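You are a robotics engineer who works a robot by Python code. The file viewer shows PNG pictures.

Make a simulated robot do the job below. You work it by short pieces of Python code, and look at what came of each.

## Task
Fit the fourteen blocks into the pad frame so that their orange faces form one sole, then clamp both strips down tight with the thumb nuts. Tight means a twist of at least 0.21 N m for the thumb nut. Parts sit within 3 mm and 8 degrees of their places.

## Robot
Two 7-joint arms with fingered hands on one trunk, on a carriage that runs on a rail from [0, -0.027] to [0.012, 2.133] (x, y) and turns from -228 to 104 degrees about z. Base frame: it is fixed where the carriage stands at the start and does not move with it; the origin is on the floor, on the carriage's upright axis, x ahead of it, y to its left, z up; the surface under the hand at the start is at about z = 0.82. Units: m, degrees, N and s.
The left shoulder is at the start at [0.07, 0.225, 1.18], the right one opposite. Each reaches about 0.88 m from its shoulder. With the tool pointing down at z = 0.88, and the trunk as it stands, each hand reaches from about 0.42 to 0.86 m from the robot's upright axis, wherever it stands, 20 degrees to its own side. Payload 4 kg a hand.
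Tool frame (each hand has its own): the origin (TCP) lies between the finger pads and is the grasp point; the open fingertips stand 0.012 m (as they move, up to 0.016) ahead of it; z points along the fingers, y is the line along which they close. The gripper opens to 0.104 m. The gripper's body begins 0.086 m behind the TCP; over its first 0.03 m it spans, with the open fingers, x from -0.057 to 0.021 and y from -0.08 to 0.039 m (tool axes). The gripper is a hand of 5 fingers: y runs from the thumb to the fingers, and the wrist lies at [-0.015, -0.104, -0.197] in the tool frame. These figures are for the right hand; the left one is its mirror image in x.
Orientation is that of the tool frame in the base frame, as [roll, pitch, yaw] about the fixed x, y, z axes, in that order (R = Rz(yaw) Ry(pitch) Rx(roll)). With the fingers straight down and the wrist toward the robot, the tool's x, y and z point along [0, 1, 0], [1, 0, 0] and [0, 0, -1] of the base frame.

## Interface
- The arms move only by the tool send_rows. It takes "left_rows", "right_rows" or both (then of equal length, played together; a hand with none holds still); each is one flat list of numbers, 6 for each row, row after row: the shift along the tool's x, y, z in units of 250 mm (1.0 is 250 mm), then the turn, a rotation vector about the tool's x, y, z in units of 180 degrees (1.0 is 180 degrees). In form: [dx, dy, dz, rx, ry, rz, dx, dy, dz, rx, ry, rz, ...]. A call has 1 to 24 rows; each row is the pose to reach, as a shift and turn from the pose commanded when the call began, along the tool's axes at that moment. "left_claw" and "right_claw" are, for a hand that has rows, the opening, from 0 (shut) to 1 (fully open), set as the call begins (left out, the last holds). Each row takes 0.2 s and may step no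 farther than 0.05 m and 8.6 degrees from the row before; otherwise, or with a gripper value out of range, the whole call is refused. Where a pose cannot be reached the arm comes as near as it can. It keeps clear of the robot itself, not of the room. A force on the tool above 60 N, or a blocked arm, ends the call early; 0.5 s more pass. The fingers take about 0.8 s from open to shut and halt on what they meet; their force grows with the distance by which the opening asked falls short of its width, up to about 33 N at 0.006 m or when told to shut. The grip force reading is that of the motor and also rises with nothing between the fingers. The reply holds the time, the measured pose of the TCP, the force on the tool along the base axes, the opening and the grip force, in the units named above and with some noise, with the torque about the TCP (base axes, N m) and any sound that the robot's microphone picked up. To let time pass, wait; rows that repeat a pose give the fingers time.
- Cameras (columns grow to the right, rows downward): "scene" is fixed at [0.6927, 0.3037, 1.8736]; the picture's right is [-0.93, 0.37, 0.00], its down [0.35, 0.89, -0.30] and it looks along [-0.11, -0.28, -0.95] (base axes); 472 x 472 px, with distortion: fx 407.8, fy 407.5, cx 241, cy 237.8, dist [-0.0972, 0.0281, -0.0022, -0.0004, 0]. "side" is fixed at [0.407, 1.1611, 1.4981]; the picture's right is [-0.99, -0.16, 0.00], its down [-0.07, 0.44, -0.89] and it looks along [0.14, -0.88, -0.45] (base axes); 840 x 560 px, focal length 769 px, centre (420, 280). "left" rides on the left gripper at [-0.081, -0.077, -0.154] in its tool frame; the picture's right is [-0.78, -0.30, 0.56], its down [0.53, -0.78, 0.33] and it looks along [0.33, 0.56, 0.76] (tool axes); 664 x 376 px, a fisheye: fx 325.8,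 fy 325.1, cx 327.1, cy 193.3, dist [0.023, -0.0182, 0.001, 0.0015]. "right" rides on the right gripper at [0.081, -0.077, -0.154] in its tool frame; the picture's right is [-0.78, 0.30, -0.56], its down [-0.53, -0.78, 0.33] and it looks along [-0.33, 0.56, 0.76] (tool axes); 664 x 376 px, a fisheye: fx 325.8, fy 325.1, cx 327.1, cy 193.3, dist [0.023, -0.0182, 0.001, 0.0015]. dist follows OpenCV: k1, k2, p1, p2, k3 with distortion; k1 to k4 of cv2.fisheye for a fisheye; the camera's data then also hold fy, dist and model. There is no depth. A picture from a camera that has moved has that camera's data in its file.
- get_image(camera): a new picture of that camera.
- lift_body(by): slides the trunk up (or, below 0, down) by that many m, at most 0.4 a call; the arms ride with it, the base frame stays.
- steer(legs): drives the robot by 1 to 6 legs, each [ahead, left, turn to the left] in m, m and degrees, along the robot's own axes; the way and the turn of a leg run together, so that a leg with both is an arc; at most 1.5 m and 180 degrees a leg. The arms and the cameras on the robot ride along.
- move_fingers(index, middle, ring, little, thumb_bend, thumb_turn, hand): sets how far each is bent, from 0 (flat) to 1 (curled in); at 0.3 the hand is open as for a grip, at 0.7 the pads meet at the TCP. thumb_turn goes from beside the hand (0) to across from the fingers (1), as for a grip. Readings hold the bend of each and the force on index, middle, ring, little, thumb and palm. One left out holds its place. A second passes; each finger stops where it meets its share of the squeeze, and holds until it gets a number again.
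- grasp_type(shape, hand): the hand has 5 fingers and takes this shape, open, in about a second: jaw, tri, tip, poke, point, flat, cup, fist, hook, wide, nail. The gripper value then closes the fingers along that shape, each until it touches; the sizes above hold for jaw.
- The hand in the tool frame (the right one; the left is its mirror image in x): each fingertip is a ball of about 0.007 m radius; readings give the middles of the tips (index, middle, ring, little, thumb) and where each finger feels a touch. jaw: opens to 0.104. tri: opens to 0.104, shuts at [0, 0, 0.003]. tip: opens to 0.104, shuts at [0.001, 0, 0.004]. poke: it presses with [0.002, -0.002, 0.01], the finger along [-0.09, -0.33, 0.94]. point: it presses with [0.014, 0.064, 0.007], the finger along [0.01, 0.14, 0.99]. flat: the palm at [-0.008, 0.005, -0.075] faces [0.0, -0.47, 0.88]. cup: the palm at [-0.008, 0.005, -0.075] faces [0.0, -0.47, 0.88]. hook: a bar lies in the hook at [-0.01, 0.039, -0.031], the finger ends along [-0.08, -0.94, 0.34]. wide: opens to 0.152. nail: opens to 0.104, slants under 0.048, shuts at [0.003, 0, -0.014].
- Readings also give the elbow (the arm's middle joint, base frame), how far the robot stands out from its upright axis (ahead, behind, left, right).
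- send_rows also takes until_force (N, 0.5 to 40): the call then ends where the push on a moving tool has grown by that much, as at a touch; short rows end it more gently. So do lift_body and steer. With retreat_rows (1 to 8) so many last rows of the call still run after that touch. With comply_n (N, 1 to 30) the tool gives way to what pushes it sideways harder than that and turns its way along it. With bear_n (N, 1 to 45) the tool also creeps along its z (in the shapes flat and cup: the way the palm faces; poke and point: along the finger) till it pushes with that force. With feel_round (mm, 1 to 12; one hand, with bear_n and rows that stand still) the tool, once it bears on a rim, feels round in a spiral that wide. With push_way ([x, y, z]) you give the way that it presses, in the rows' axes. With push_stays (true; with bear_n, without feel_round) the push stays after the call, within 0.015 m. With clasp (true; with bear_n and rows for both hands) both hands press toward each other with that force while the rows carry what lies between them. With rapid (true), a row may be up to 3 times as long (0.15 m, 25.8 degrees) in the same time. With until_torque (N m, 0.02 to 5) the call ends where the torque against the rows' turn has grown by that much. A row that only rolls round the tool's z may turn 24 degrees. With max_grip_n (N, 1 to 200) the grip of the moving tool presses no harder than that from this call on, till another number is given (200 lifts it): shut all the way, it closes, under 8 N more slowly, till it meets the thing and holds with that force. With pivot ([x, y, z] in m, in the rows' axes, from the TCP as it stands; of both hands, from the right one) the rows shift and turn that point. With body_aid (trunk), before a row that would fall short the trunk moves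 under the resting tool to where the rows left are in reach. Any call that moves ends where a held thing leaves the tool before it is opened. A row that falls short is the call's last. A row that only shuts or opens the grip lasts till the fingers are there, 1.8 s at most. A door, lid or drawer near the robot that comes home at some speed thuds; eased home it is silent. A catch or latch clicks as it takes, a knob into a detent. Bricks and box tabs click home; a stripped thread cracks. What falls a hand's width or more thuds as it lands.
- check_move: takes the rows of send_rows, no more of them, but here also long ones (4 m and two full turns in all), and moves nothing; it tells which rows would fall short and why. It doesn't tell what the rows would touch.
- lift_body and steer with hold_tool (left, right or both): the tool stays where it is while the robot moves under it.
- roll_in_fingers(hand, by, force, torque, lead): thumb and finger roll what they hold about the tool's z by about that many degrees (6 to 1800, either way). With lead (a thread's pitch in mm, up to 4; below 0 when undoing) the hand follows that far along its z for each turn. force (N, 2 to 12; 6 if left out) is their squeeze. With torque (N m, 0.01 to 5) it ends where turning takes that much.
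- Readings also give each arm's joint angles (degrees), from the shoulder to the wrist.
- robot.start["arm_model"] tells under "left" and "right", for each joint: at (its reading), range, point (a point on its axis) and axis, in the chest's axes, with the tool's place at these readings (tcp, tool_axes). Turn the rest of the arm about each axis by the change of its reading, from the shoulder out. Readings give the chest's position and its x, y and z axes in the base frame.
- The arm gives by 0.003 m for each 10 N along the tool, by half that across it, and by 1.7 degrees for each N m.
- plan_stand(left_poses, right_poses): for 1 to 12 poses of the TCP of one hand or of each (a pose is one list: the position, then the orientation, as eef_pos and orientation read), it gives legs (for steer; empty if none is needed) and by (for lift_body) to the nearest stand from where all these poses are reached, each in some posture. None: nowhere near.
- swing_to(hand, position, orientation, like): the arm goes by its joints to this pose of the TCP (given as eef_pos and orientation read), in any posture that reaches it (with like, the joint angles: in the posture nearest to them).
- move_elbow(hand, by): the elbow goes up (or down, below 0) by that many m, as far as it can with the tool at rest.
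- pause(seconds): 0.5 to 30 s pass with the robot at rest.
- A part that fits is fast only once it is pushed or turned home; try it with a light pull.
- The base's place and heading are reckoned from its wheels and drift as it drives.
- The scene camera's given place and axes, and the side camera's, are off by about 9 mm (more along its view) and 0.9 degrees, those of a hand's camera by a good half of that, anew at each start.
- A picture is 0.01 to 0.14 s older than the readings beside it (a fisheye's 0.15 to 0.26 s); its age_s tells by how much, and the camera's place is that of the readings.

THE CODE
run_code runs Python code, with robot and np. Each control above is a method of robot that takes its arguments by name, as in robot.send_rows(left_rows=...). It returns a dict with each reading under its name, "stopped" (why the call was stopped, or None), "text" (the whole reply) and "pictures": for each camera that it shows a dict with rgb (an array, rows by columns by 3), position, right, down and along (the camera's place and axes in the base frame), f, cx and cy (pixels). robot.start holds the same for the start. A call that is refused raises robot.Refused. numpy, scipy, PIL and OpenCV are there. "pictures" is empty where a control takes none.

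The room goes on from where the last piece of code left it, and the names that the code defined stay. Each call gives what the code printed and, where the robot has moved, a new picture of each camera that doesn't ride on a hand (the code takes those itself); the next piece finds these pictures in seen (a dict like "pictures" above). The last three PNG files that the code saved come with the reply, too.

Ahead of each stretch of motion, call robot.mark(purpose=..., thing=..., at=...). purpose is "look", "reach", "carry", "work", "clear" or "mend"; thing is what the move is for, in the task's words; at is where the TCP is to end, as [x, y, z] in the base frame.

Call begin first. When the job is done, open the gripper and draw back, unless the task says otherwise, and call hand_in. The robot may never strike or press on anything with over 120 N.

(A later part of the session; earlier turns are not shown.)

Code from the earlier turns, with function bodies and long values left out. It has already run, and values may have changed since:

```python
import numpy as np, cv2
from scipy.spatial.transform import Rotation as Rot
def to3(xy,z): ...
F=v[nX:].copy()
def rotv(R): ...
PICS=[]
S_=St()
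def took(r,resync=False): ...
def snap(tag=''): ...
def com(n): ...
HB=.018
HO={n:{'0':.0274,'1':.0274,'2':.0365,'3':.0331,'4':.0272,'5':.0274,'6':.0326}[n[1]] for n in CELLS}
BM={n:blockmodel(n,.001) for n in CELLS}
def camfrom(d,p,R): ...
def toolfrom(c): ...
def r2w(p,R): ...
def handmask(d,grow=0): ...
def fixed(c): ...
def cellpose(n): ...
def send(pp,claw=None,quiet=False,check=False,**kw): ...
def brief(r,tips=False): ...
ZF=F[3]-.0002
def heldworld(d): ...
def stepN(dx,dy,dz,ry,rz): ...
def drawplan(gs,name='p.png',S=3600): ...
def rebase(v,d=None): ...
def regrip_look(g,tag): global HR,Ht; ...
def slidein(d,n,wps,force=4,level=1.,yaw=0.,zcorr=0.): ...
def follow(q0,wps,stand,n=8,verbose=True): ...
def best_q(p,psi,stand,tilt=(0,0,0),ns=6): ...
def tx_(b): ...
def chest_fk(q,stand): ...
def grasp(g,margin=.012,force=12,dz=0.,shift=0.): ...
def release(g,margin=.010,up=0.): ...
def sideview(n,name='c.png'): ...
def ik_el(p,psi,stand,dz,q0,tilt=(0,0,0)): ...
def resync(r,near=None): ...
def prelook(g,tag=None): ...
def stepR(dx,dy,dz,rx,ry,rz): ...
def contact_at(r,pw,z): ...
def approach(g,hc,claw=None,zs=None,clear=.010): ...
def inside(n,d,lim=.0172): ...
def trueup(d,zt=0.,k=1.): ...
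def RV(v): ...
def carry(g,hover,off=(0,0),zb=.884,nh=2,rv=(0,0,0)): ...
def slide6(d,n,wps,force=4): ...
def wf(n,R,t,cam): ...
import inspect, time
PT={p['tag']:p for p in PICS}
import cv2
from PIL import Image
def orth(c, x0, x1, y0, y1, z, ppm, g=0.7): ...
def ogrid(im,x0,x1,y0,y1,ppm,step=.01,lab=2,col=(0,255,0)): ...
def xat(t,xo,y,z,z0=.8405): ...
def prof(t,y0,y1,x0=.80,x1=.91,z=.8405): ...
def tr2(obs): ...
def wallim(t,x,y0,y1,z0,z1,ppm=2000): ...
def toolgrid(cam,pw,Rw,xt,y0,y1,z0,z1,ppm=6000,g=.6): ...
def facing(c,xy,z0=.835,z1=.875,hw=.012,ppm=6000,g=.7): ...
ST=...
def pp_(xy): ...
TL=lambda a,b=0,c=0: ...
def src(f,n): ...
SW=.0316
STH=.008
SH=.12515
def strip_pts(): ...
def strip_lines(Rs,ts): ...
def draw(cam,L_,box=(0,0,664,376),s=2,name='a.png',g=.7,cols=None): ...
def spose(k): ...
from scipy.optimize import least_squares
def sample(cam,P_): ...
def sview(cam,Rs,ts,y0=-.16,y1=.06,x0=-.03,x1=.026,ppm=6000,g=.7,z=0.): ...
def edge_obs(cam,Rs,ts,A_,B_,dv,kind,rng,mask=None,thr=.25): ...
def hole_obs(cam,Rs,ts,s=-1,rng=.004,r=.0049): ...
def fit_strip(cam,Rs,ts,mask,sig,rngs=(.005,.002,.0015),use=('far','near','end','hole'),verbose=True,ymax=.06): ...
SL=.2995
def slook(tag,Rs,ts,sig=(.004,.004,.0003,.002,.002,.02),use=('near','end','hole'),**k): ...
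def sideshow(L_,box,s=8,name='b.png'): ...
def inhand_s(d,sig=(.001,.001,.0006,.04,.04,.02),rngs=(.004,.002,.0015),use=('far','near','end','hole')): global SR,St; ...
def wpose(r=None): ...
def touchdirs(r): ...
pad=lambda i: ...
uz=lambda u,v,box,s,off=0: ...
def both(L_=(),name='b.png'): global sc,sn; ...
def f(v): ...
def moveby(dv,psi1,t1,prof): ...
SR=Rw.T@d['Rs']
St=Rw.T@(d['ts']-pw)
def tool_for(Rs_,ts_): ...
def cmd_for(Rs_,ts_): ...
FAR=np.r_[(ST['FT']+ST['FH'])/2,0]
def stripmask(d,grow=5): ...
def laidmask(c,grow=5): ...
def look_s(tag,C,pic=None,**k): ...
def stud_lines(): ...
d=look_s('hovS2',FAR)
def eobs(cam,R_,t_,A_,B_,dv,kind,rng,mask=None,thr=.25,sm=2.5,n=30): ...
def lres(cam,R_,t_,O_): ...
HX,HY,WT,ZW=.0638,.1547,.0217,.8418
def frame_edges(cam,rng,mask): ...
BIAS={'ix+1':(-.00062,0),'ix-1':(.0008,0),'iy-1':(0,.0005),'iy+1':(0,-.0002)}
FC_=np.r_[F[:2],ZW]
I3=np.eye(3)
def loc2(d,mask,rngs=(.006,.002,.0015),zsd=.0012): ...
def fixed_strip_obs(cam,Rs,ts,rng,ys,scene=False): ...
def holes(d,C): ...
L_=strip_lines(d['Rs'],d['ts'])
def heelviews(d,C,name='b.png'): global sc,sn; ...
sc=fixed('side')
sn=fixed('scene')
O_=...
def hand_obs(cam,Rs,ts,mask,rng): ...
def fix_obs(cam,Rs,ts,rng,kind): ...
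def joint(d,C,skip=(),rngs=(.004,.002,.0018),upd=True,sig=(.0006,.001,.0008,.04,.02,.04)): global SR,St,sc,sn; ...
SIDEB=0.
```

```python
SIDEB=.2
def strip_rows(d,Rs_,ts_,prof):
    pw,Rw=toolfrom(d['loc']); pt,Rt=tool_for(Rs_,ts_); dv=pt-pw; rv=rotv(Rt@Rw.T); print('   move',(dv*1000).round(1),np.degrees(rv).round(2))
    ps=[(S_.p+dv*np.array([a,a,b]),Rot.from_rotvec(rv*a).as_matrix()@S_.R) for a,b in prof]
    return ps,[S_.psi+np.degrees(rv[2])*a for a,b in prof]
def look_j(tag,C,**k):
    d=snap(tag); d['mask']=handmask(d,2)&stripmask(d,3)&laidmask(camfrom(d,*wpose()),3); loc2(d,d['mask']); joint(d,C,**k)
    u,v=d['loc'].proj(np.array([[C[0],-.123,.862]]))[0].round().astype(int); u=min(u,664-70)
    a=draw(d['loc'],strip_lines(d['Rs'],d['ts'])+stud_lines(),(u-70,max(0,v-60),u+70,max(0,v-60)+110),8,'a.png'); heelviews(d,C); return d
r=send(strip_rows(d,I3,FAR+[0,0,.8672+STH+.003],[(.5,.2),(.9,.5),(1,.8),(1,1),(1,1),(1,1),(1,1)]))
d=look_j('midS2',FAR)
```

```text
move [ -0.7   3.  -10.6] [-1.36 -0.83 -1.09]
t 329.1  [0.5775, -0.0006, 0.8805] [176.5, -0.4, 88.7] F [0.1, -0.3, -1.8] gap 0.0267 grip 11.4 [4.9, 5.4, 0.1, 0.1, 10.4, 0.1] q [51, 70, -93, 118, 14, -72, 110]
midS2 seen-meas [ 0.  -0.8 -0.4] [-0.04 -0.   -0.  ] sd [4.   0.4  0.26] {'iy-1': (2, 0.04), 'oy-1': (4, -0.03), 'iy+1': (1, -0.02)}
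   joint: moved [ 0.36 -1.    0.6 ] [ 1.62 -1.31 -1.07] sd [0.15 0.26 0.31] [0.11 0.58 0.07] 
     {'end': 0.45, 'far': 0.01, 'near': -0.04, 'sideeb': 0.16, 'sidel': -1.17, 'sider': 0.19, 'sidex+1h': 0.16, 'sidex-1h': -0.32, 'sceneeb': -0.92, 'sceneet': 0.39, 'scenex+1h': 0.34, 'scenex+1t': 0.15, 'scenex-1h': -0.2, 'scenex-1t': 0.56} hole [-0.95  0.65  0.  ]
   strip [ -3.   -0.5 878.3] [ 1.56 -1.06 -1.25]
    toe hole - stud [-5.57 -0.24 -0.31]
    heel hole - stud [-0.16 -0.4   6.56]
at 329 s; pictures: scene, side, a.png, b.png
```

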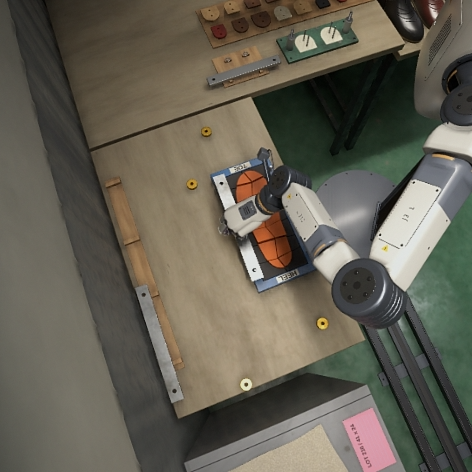

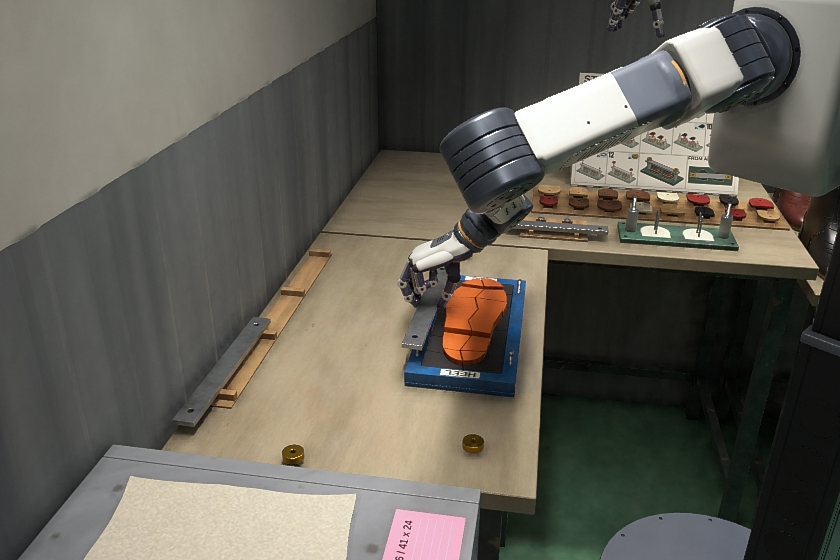

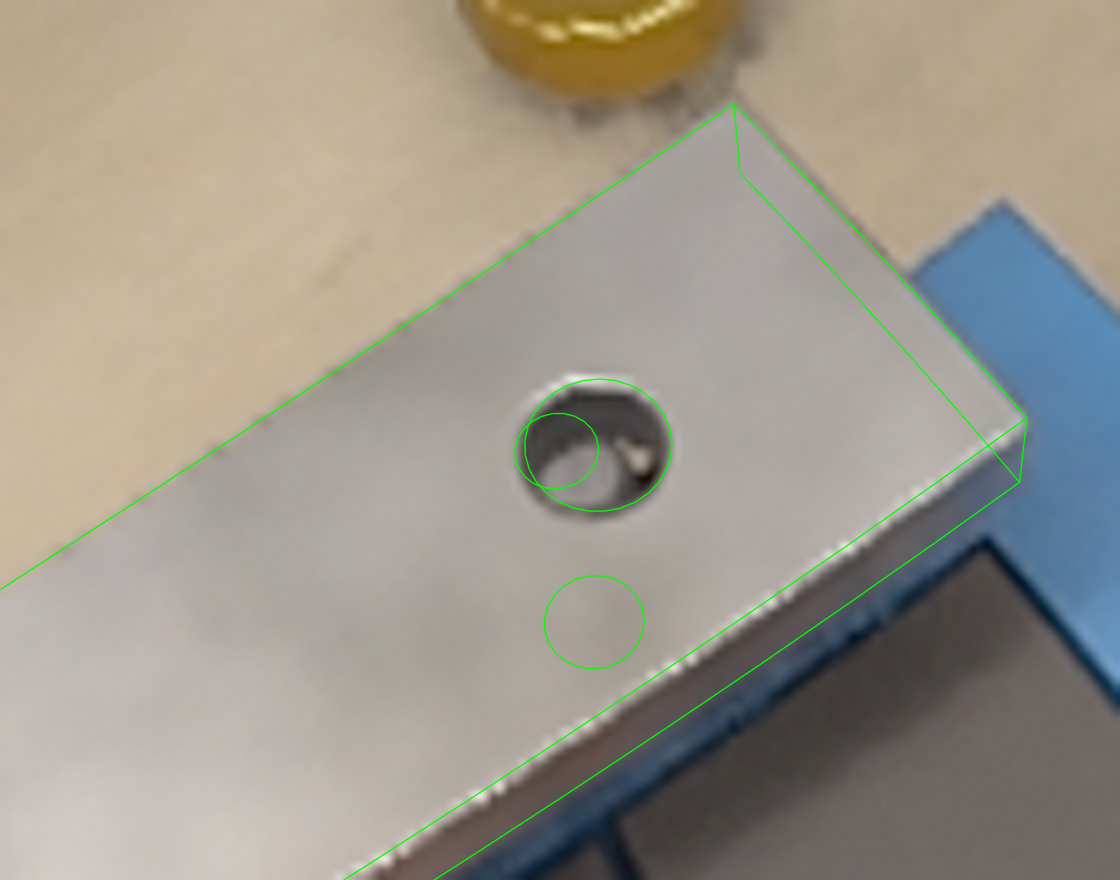

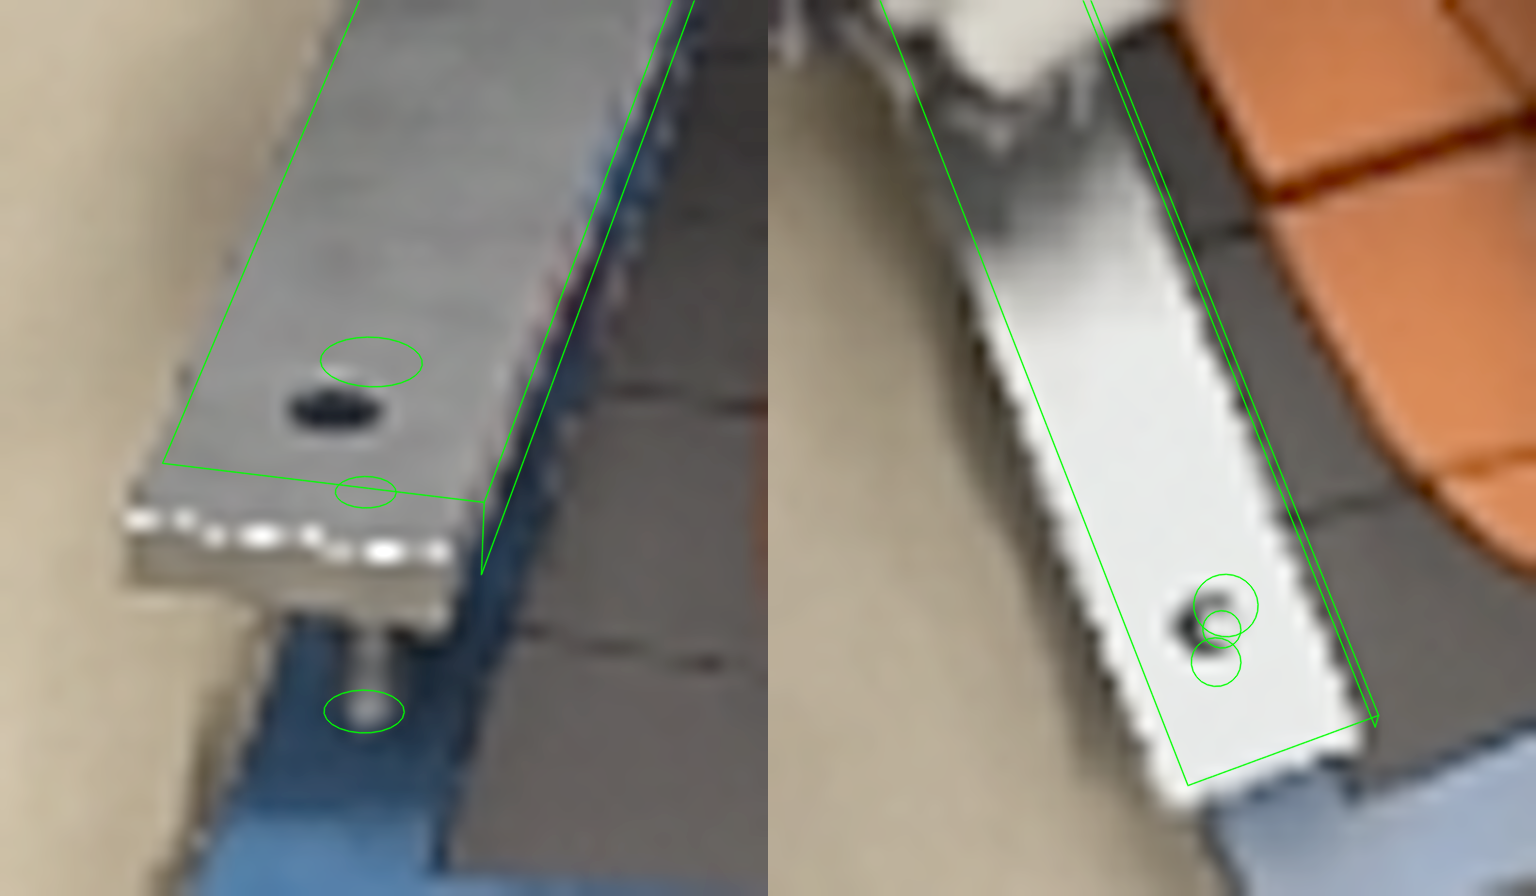

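```python
def getpic(t): return [q for q in PICS if q['tag']==t][-1]
LMK=[]
for n in BM:
    Rc,tc=cellpose(n); o=(to3(BM[n]['org'],0)@Rc.T+tc)[:,:2]
    L_=np.r_[0,np.cumsum(np.linalg.norm(np.diff(np.r_[o,o[:1]],axis=0),axis=1))]; oo=np.r_[o,o[:1]]
    for s_ in np.arange(0,L_[-1],.014): LMK.append([np.interp(s_,L_,oo[:,0]),np.interp(s_,L_,oo[:,1]),ZF+HO[n]])
for sy in (1,-1):
    for x in np.arange(-.0855,.086,.01425): LMK+= [[F[0]+x,F[1]+sy*HY,ZW],[F[0]+x,F[1]+sy*(HY+WT),ZW]]
for sx in (1,-1):
    for y in np.arange(-.14,.141,.02): LMK+= [[F[0]+sx*HX,F[1]+y,ZW],[F[0]+sx*(HX+WT),F[1]+y,ZW]]
LMK=np.array(LMK)
def loc3(d,mask,refs,v0=None,zsd=.0012,quiet=False):
    pm,Rm=r2w(d['pm']-[0,0,.0011],d['Rm']); v=np.zeros(6) if v0 is None else np.array(v0,float)
    cam=lambda v:camfrom(d,pm+v[:3],Rot.from_rotvec(v[3:]).as_matrix()@Rm)
    def ok(uv,m): 
        return (uv[...,0]>1).all() and (uv[...,0]<662).all() and (uv[...,1]>1).all() and (uv[...,1]<374).all() and m[uv[...,1].astype(int),uv[...,0].astype(int)].all()
    for h,sg in ((.009,.002),(.009,.002),(.007,.001),(.006,.0005),(.005,.0004),(.005,.0004)):
        n=31; a=np.linspace(-h,h,n); X_,Y=np.meshgrid(a,a,indexing='ij'); G_=np.stack([X_,Y,0*X_],-1); st=a[1]-a[0]; wn=np.exp(-(X_**2+Y**2)/(2*(h/2)**2))[...,None]
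        c=cam(v); O_=[]
        for P_ in LMK:
            i1,uv=sample(c,G_+P_)
            if not ok(uv[3:-3:4,3:-3:4],mask): continue
            for rf in refs:
                i0,uv0=sample(rf['loc'],G_+P_)
                if ok(uv0[3:-3:4,3:-3:4],rf['mask']): break
            else: continue
            i0,i1=[cv2.GaussianBlur(np.log(np.clip(i,0,255)+15),(0,0),sg/st) for i in (i0,i1)]
            i0=i0-(i0*wn).sum((0,1))/wn.sum(); i1=i1-(i1*wn).sum((0,1))/wn.sum(); im=(i0+i1)/2
            g_=np.stack([np.gradient(im,axis=0),np.gradient(im,axis=1)],-1)/st; Hh=np.einsum('ijca,ijcb,ijc->ab',g_,g_,wn+0*im); b=np.einsum('ijca,ijc->a',g_,(i0-i1)*wn)
            ev,U=np.linalg.eigh(Hh); sh=np.linalg.solve(Hh+np.eye(2)*ev[1]*.02,b); e=((i1+g_@sh-i0)**2*wn).sum()/((im**2*wn).sum()+1e-9)
            if e>.35 or (im**2*wn).sum()/wn.sum()<.004: continue
            for k in (1,0):
                if k==1 or ev[0]>.3*ev[1]:
                    u=np.r_[U[:,k],0]; tt=np.array([-u[1],u[0],0])*.003; O_.append(dict(A=P_-tt,B=P_+tt,uv=c.proj((P_+u*(sh@U[:,k]))[None])))
        def f(v):
            r=lres(cam(v),I3,np.zeros(3),O_)/max(.0002,sg*.4)
            return np.r_[np.sign(r)*np.sqrt(2*np.log1p(r**2/2))*.5,v/np.array([.004,.004,zsd,.003,.003,.005])]
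        s=least_squares(f,v,x_scale=[.001]*3+[.005]*3); v=s.x
    d['loc']=cam(v); d['mask']=mask; d['sd']=np.sqrt(np.diag(np.linalg.inv(s.jac.T@s.jac))); d['v']=v
    if not quiet: print(d['tag'],'seen-meas',(v[:3]*1000).round(2),np.degrees(v[3:]).round(2),'sd',(d['sd'][:3]*1000).round(2),'n',len(O_),'med',(np.median(np.abs(lres(cam(v),I3,np.zeros(3),O_)))*1000).round(2))
    return d['loc']
dh=getpic('hovS2'); pw,Rw=toolfrom(dh['loc']); SR,St=Rw.T@dh['Rs'],Rw.T@(dh['ts']-pw)
d=getpic('midS2'); t_=time.time()
REF=getpic('rel2F1')
loc3(d,d['mask'],[REF]); loc3(d,d['mask'],[dh]); print(time.time()-t_)
joint(d,FAR,sig=(.0004,.0004,.0005,.01,.01,.01))
def toeview(d,C):
    u,v=d['loc'].proj(np.array([[C[0],-.123,.862]]))[0].round().astype(int); u=min(u,664-70)
    draw(d['loc'],strip_lines(d['Rs'],d['ts'])+stud_lines(),(u-70,max(0,v-60),u+70,max(0,v-60)+110),8,'a.png')
toeview(d,FAR); heelviews(d,FAR)
```

```text
midS2 seen-meas [ 3.02 -0.72 -0.18] [-0.02  0.01 -0.02] sd [0.24 0.24 0.45] n 50 med 0.17
midS2 seen-meas [ 2.95 -0.87 -0.32] [-0.04  0.01  0.08] sd [0.14 0.12 0.2 ] n 80 med 0.04
8.787177801132202
   joint: moved [-0.23  0.29  0.34] [-0.14  0.1  -1.55] sd [0.13 0.18 0.26] [0.11 0.43 0.07] 
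     {'end': -0.12, 'far': 0.02, 'near': 0.1, 'sideeb': -0.38, 'sidel': -1.38, 'sider': -0.41, 'sidex+1h': 0.56, 'sidex-1h': -0.1, 'sceneeb': 0.61, 'sceneet': -0.3, 'scenex+1h': -0.34, 'scenex+1t': -0.6, 'scenex-1h': -0.16, 'scenex-1t': -0.36} hole [-1.05  0.35  0.  ]
   strip [ -0.7   0.7 878.2] [-0.2   0.36 -1.65]
    toe hole - stud [-4.32  0.75  3.4 ]
    heel hole - stud [2.89 0.64 2.52]
at 329 s; pictures: a.png, b.png
```

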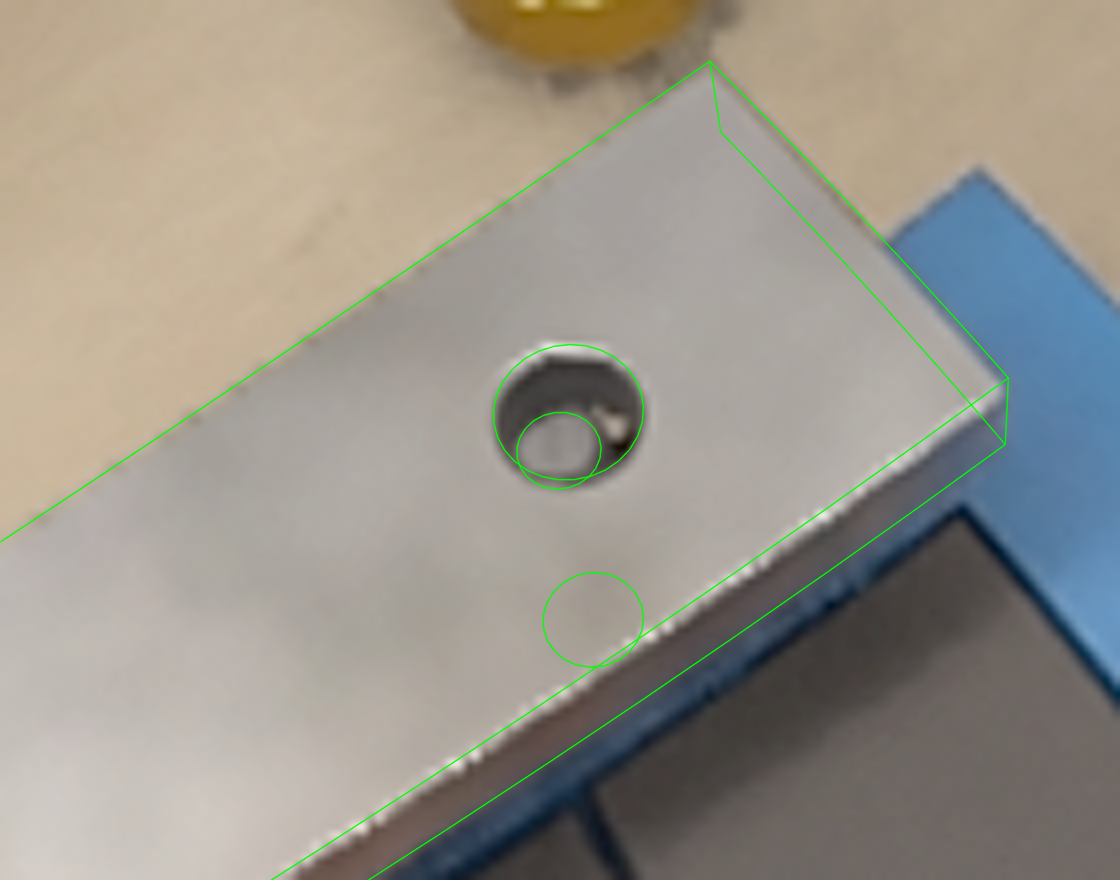

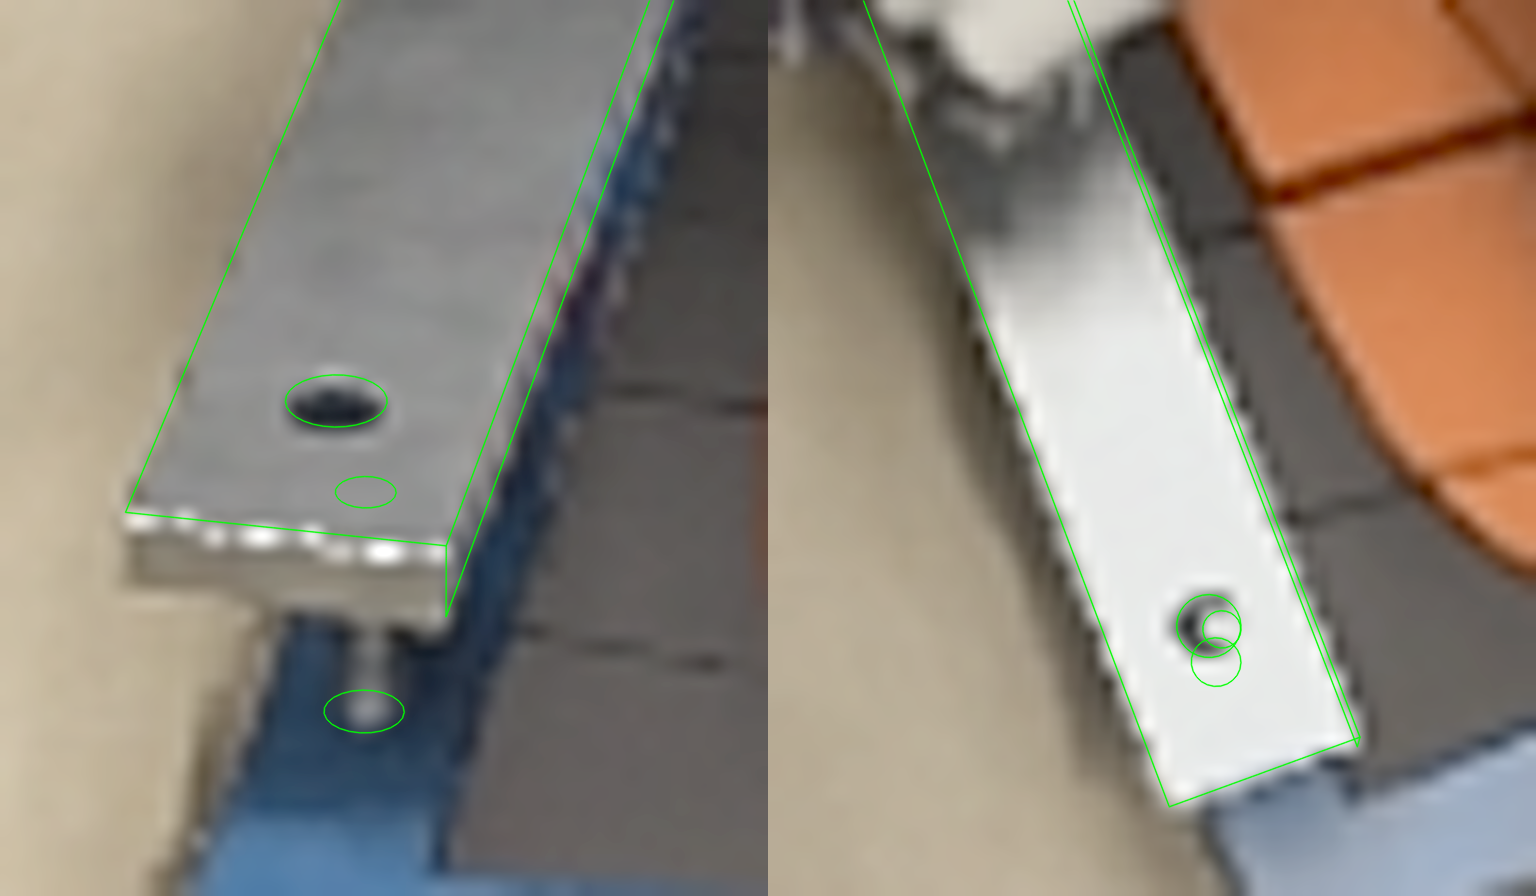

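```python
dm=d
r=took(robot.pause(seconds=.7)); brief(r,True)
def look_j(tag,C,refs,v0=None,**k):
    d=snap(tag); m=handmask(d,2)&stripmask(d,5)&laidmask(camfrom(d,*wpose()),3); loc3(d,m,refs,v0); joint(d,C,**k); toeview(d,C); heelviews(d,C); return d
d=look_j('mid2S2',FAR,[dh],dm['v'],sig=(.0004,.0004,.0005,.01,.01,.02))
Image.fromarray(np.vstack([sview(q['loc'],q['Rs'],q['ts']) for q in (dh,dm,d)])).save('c.png')
for q in (getpic('grip4S2'),getpic('up2S2'),dh,dm,d): print(q['tag'],(q['tips'][[0,1,4]]*1000).round(1).tolist(),q['r']['left_finger forces'])
```

```text
t 329.8  [0.5775, -0.0007, 0.8806] [176.4, -0.3, 88.7] F [0.3, -0.3, -2.1] gap 0.0267 grip 10.9 [4.9, 5.4, 0.0, 0.0, 10.4, 0.0] q [51, 70, -93, 118, 14, -72, 110]
   tips [[-0.0094, 0.0216, 0.0044], [0.0085, 0.021, 0.0042], [0.0253, -0.0038, -0.0658], [0.0373, -0.0046, -0.0701], [0.0007, -0.0207, 0.0034]] bend [0.59, 0.59, 1.0, 1.0, 0.6, 1.0]
mid2S2 seen-meas [ 2.94 -0.88 -0.22] [0.03 0.02 0.08] sd [0.14 0.12 0.2 ] n 79 med 0.04
   joint: moved [-0.11  0.2   0.21] [-0.1   0.14 -0.04] sd [0.13 0.18 0.26] [0.11 0.43 0.07] 
     {'end': -0.1, 'far': -0.01, 'near': 0.11, 'sideeb': -0.28, 'sidel': -1.41, 'sider': -0.55, 'sidex+1h': 0.34, 'sidex-1h': -0.07, 'sceneeb': 0.75, 'sceneet': -0.23, 'scenex+1h': -0.22, 'scenex+1t': -0.44, 'scenex-1h': -0.07, 'scenex-1t': -0.09} hole [-1.05  0.05  0.  ]
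   strip [ -0.8   0.8 878.6] [-0.32  0.42 -1.69]
    toe hole - stud [-4.54  0.83  4.09]
    heel hole - stud [2.85 0.72 2.65]
grip4S2 [[-7.9, 21.1, 4.2], [8.5, 21.0, 4.2], [0.5, -20.8, 2.4]] [4.7, 5.0, 0.0, 0.0, 10.0, 0.0]
up2S2 [[-7.9, 21.1, 4.2], [8.5, 21.0, 4.2], [0.5, -20.8, 2.4]] [5.0, 4.8, 0.1, 0.0, 9.8, 0.0]
hovS2 [[-7.9, 21.1, 4.2], [8.5, 21.0, 4.2], [0.5, -20.8, 2.4]] [4.9, 5.0, 0.0, 0.0, 9.8, 0.0]
midS2 [[-9.4, 21.6, 4.4], [8.5, 21.0, 4.2], [0.7, -20.7, 3.4]] [4.9, 5.4, 0.1, 0.1, 10.4, 0.1]
mid2S2 [[-9.4, 21.6, 4.4], [8.5, 21.0, 4.2], [0.7, -20.7, 3.4]] [4.9, 5.4, 0.0, 0.0, 10.4, 0.0]
at 330 s; pictures: scene, side, a.png, b.png, c.png
```

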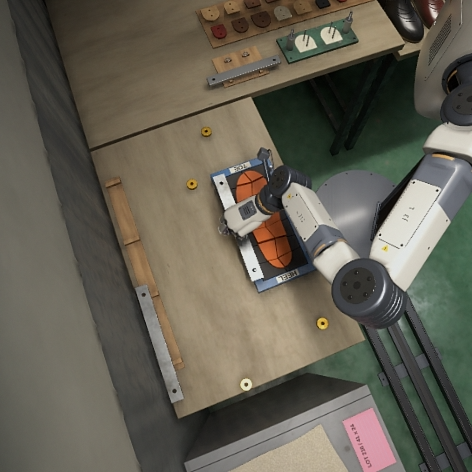

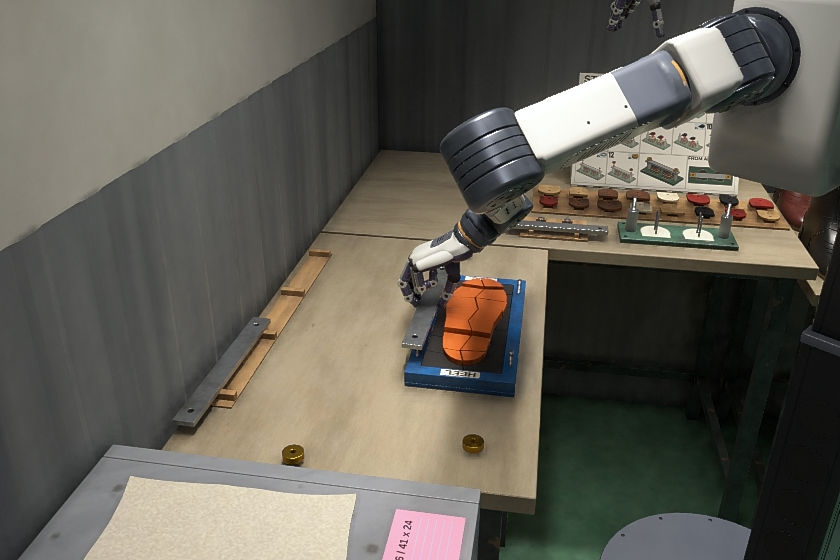

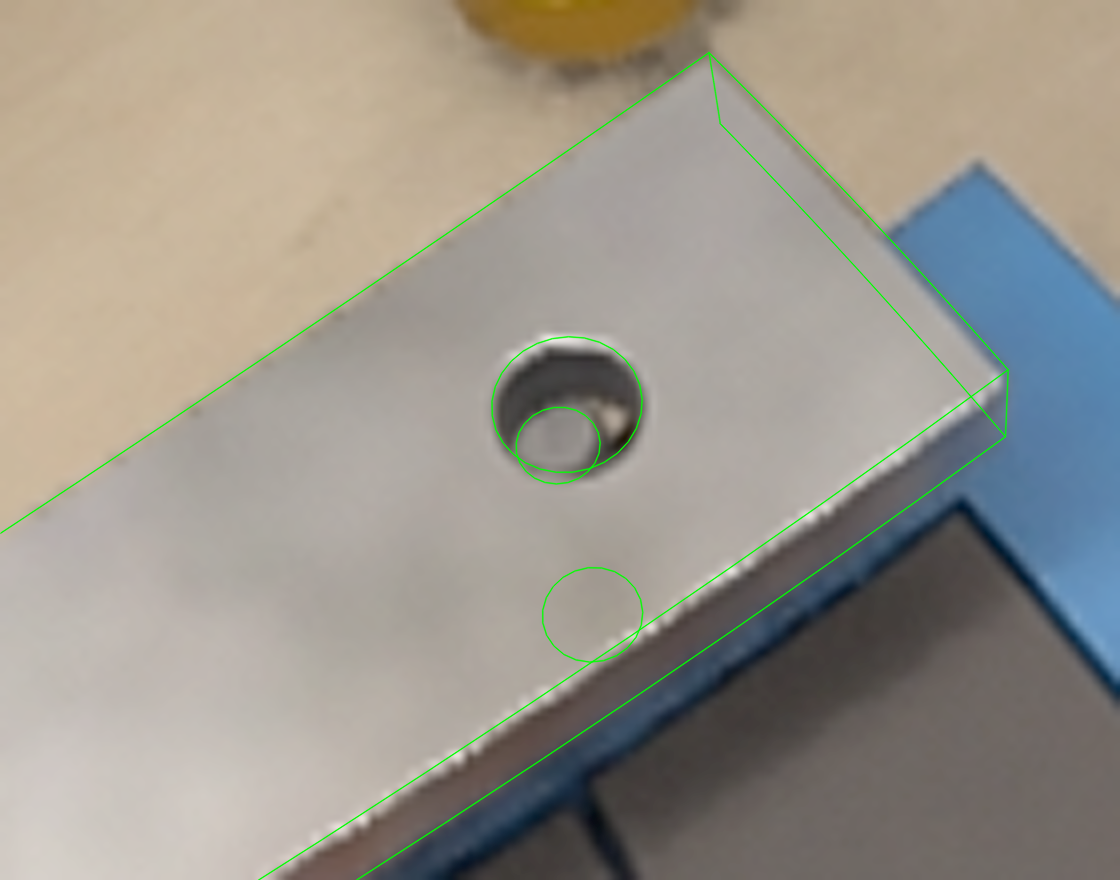

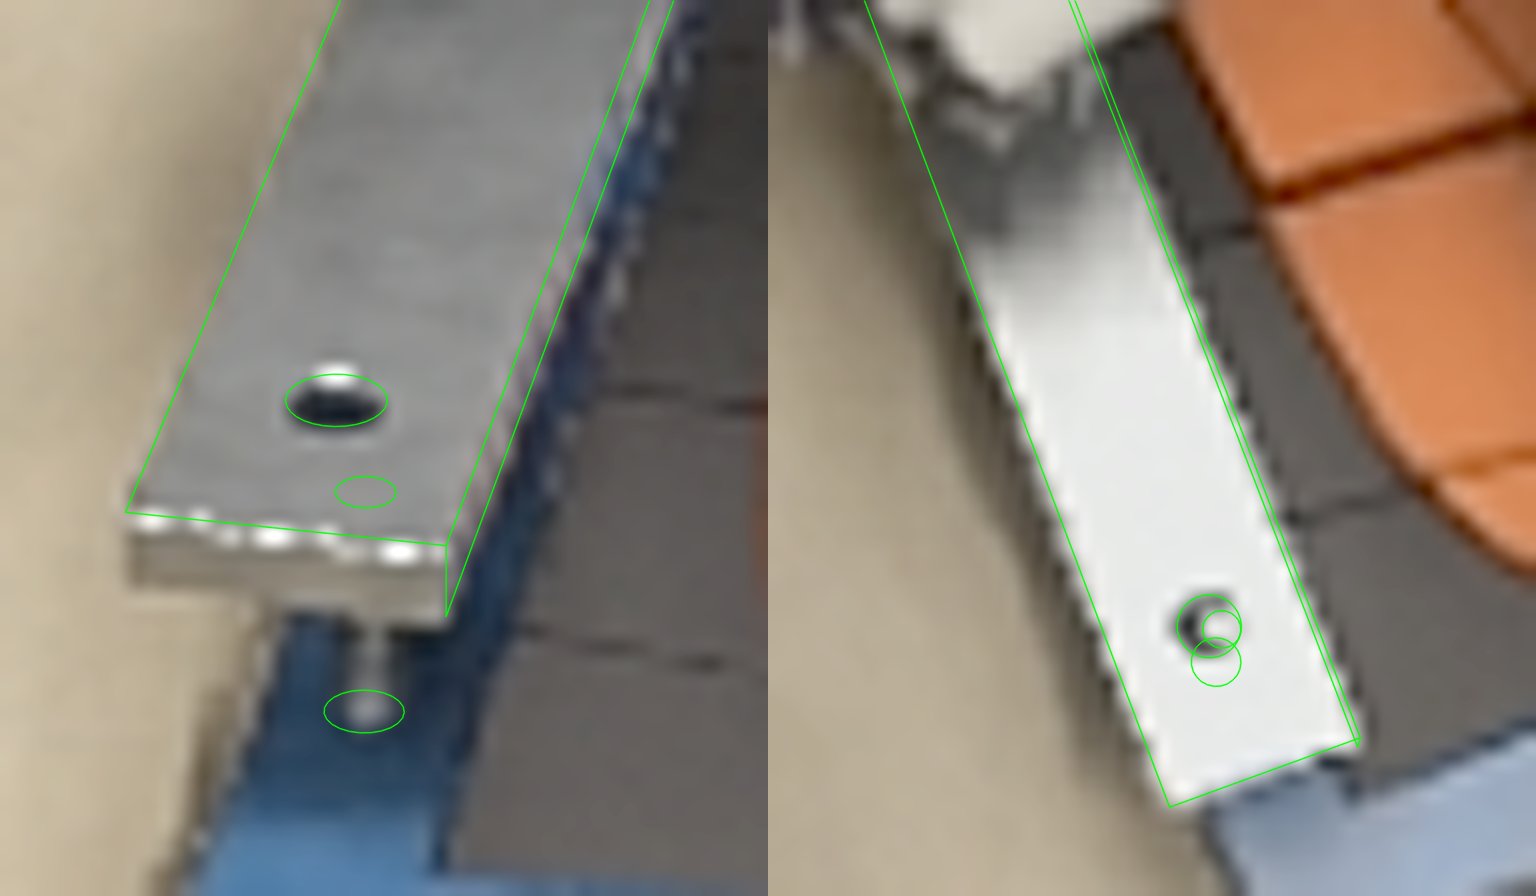

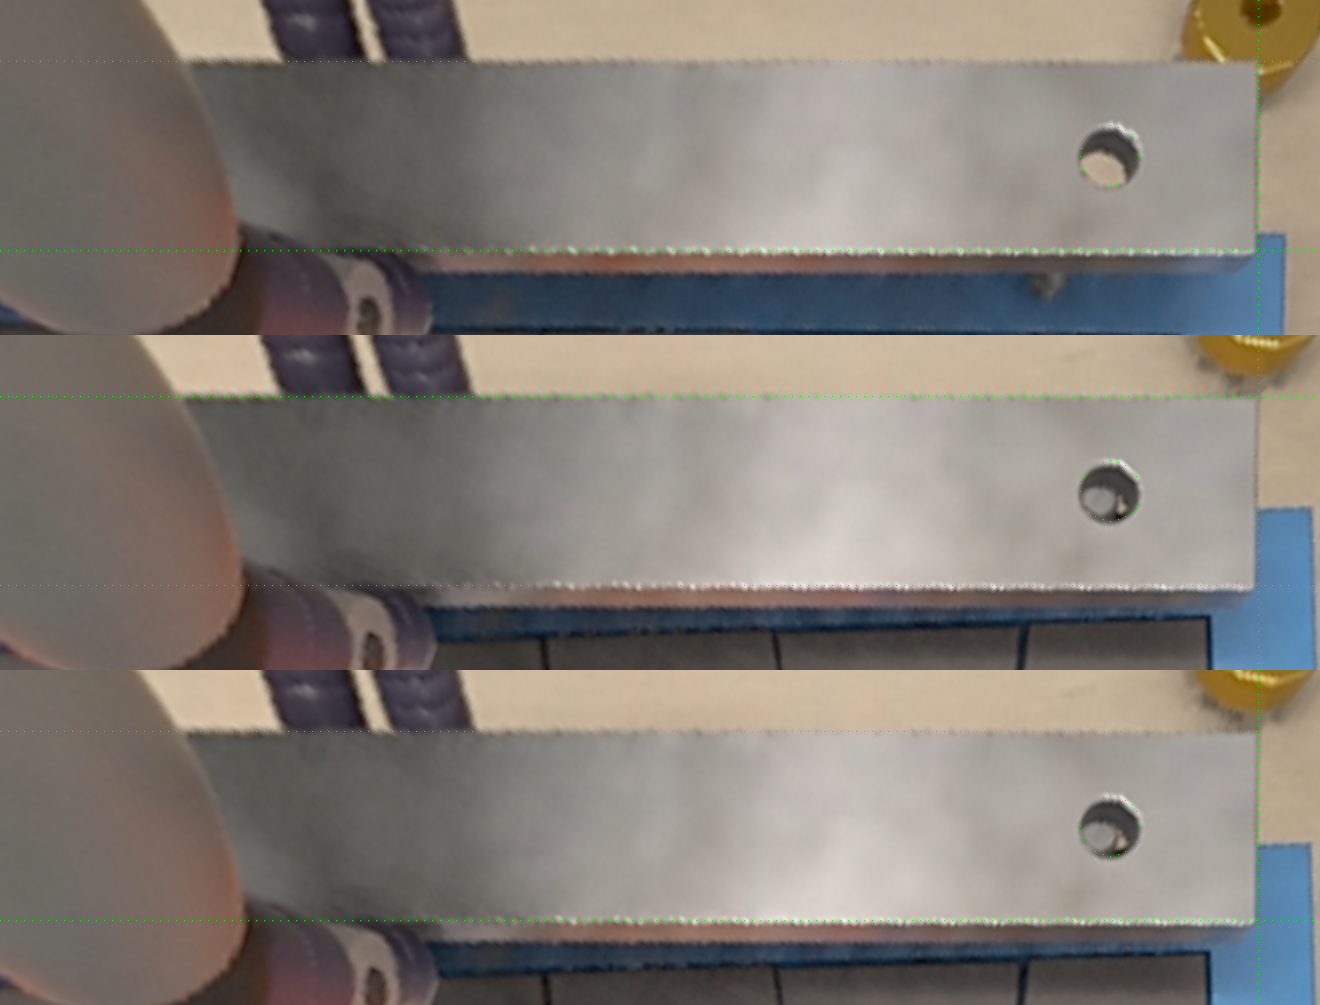

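```python
r=send(strip_rows(d,I3,FAR+[0,0,.8672+STH+.0025],[(.3,0),(.65,.3),(.92,.7),(1,1),(1,1),(1,1),(1,1)]))
d=look_j('mid3S2',FAR,[dh],d['v'],sig=(.0004,.0004,.0005,.01,.01,.02)); print((d['tips'][[0,1,4]]*1000).round(1).tolist())
```

```text
move [ 0.8 -0.8 -0.9] [ 0.32 -0.42  1.69]
t 331.3  [0.5782, -0.0016, 0.8781] [175.9, -0.5, 90.4] F [-0.4, -0.4, -2.2] gap 0.0266 grip 11.4 [5.3, 4.7, 0.0, 0.1, 10.0, 0.0] q [50, 70, -93, 118, 13, -74, 112]
mid3S2 seen-meas [ 2.41 -0.91  0.53] [-0.01  0.03  0.03] sd [0.15 0.12 0.22] n 77 med 0.03
   joint: moved [0.1  0.01 0.4 ] [-0.47  0.21 -0.22] sd [0.13 0.18 0.3 ] [0.17 0.43 0.07] 
     {'end': -0.21, 'far': 0.06, 'near': 0.04, 'sideeb': 0.88, 'sidel': -1.08, 'sider': 0.09, 'sidex+1h': -0.25, 'sidex-1h': 0.21, 'sceneeb': 0.51, 'sceneet': -0.03, 'scenex+1h': -0.23, 'scenex+1t': -0.58, 'scenex-1h': 0.11, 'scenex-1t': -0.15} hole [-0.95 -0.05  0.  ]
   strip [ -0.6  -0.1 877.2] [-0.64  0.13 -0.27]
    toe hole - stud [-1.17 -0.21  3.41]
    heel hole - stud [ 0.01 -0.23  0.61]
[[-9.4, 21.6, 4.4], [8.5, 21.0, 4.2], [0.0, -21.6, 2.9]]
at 331 s; pictures: scene, side, a.png, b.png
```

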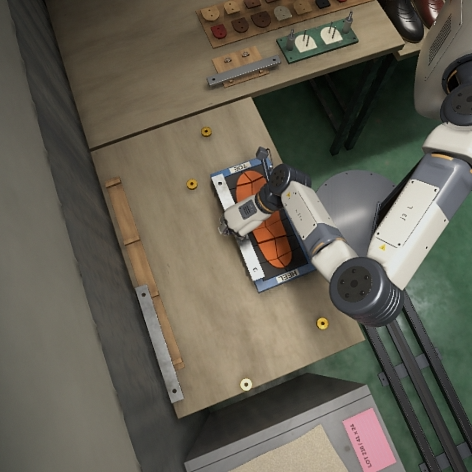

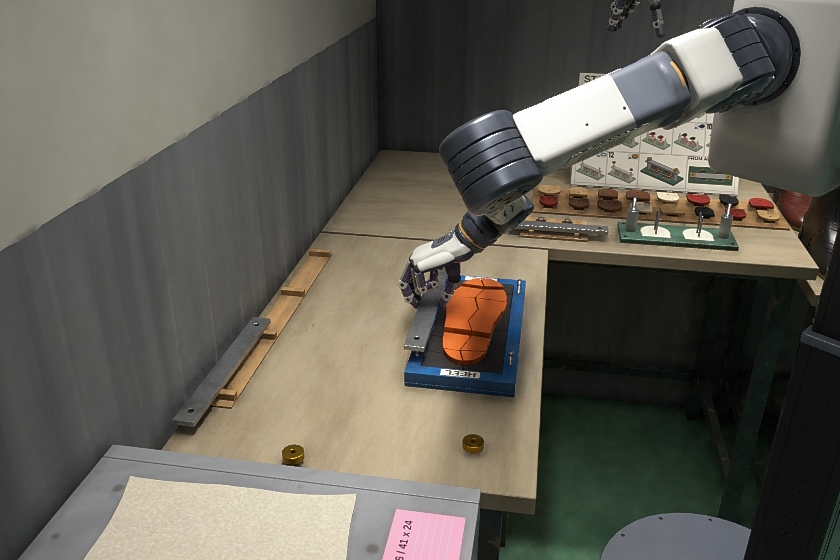

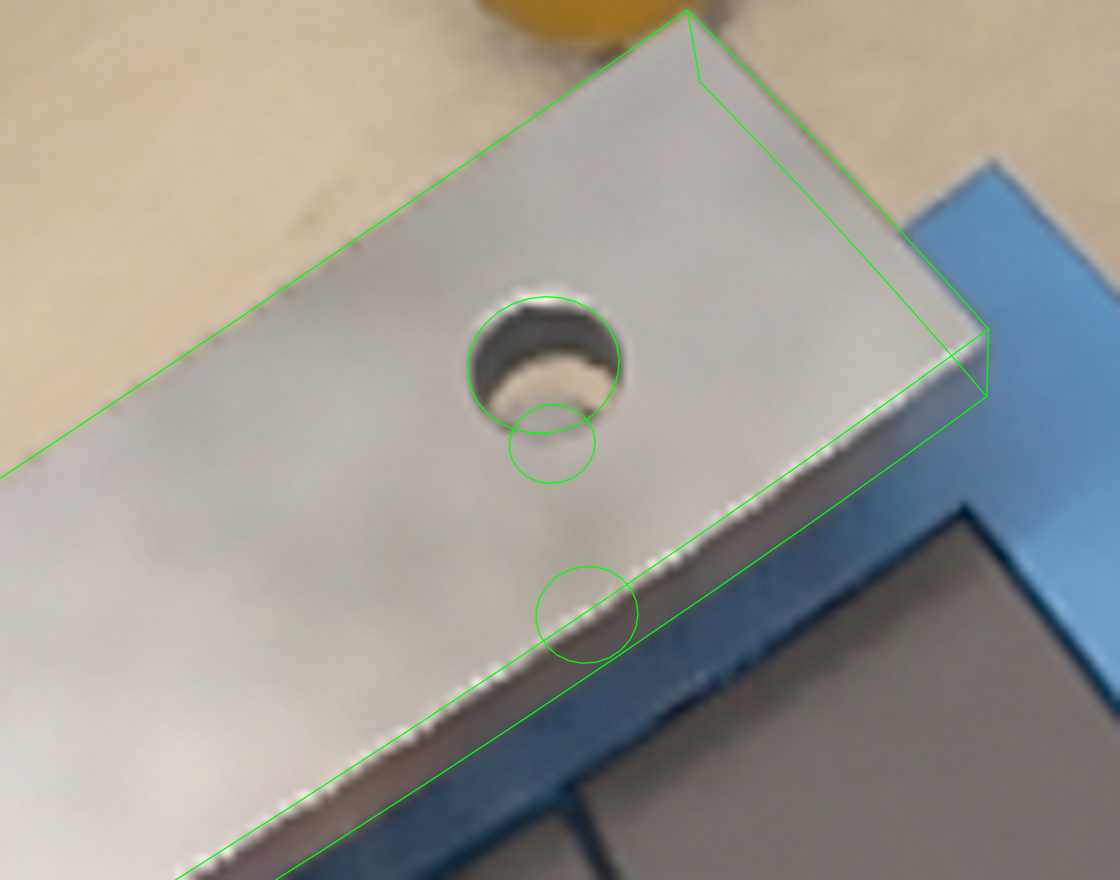

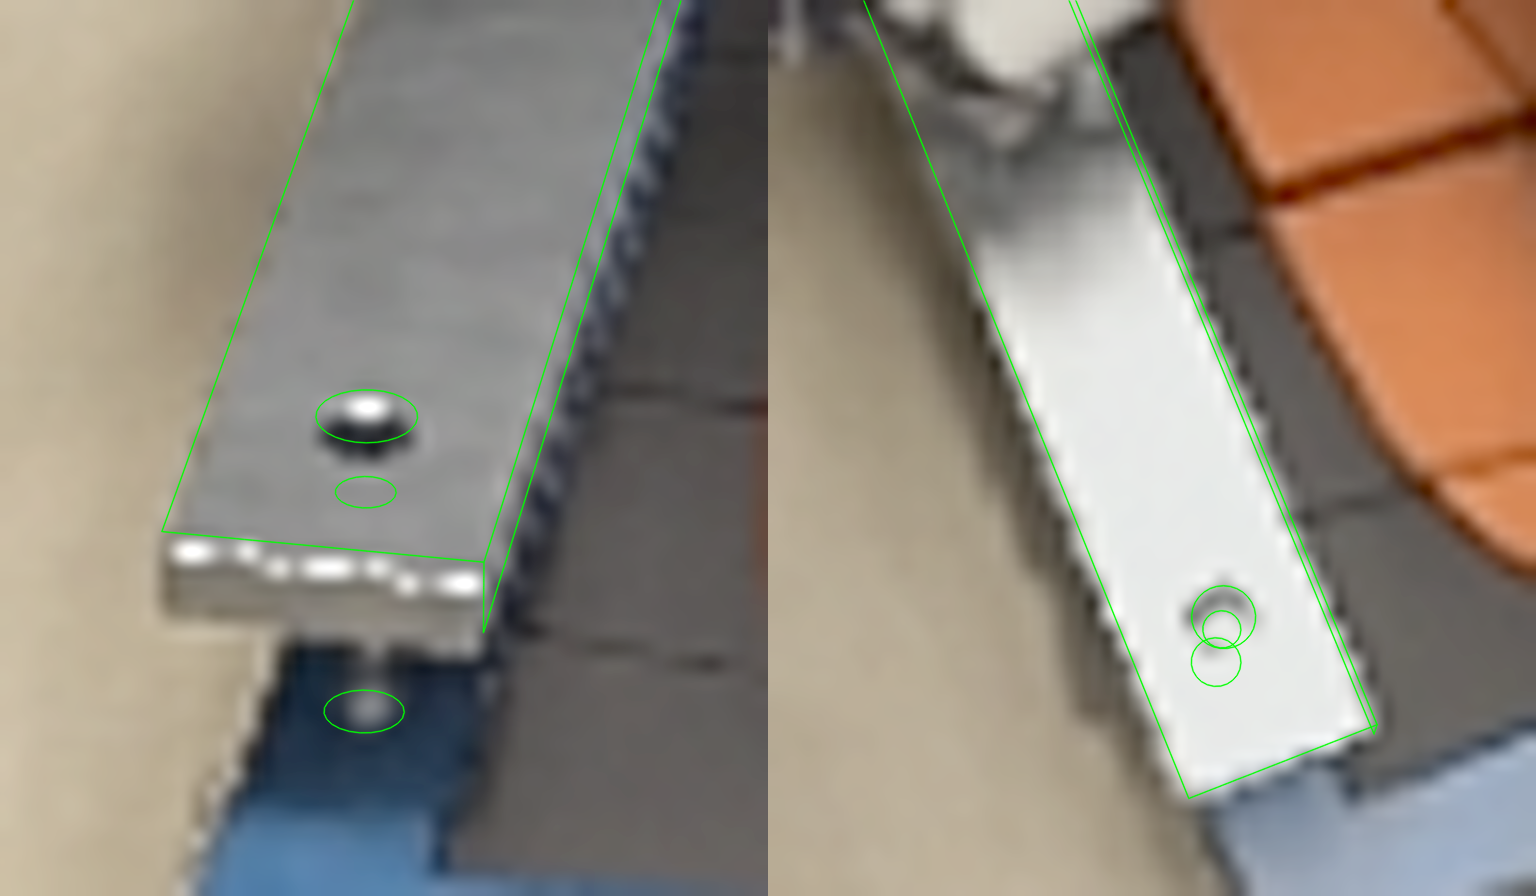

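```python
Rq=Rot.from_rotvec([np.radians(-.7),0,0]).as_matrix(); SR=SR@Rq
joint(d,FAR,sig=(.0005,.0005,.0007,.02,.01,.02),skip=('sidel',),rngs=(.002,.0018,.0018)); toeview(d,FAR); heelviews(d,FAR)
pw,Rw=toolfrom(d['loc']); print('thumb',((Rw@d['tips'][4]+pw-np.r_[F[:2],ZF+HB])*1000).round(1),'tips from strip',(((d['tips'][[0,1,4]]@Rw.T+pw-d['ts'])@d['Rs'])*1000).round(1).tolist())
```

```text
joint: moved [-0.06  0.15 -0.18] [ 0.38  0.16 -0.07] sd [0.14 0.19 0.29] [0.13 0.43 0.07] 
     {'end': -0.32, 'far': 0.03, 'near': 0.04, 'sideeb': -0.77, 'sider': -0.49, 'sidex+1h': -0.14, 'sidex-1h': 0.29, 'sceneeb': 0.66, 'sceneet': -0.18, 'scenex+1h': -0.33, 'scenex+1t': -0.45, 'scenex-1h': -0.05, 'scenex-1t': 0.08} hole [-1.15 -0.05  0.  ]
   strip [ -0.6   0.  877. ] [-0.96  0.29 -0.34]
    toe hole - stud [-1.39 -0.09  3.94]
    heel hole - stud [ 0.07 -0.13 -0.28]
thumb [52.8 -1.  26.9] tips from strip [[22.7, -9.9, -6.4], [21.9, 8.0, -5.8], [-20.6, -1.0, -8.0]]
at 331 s; pictures: a.png, b.png
```

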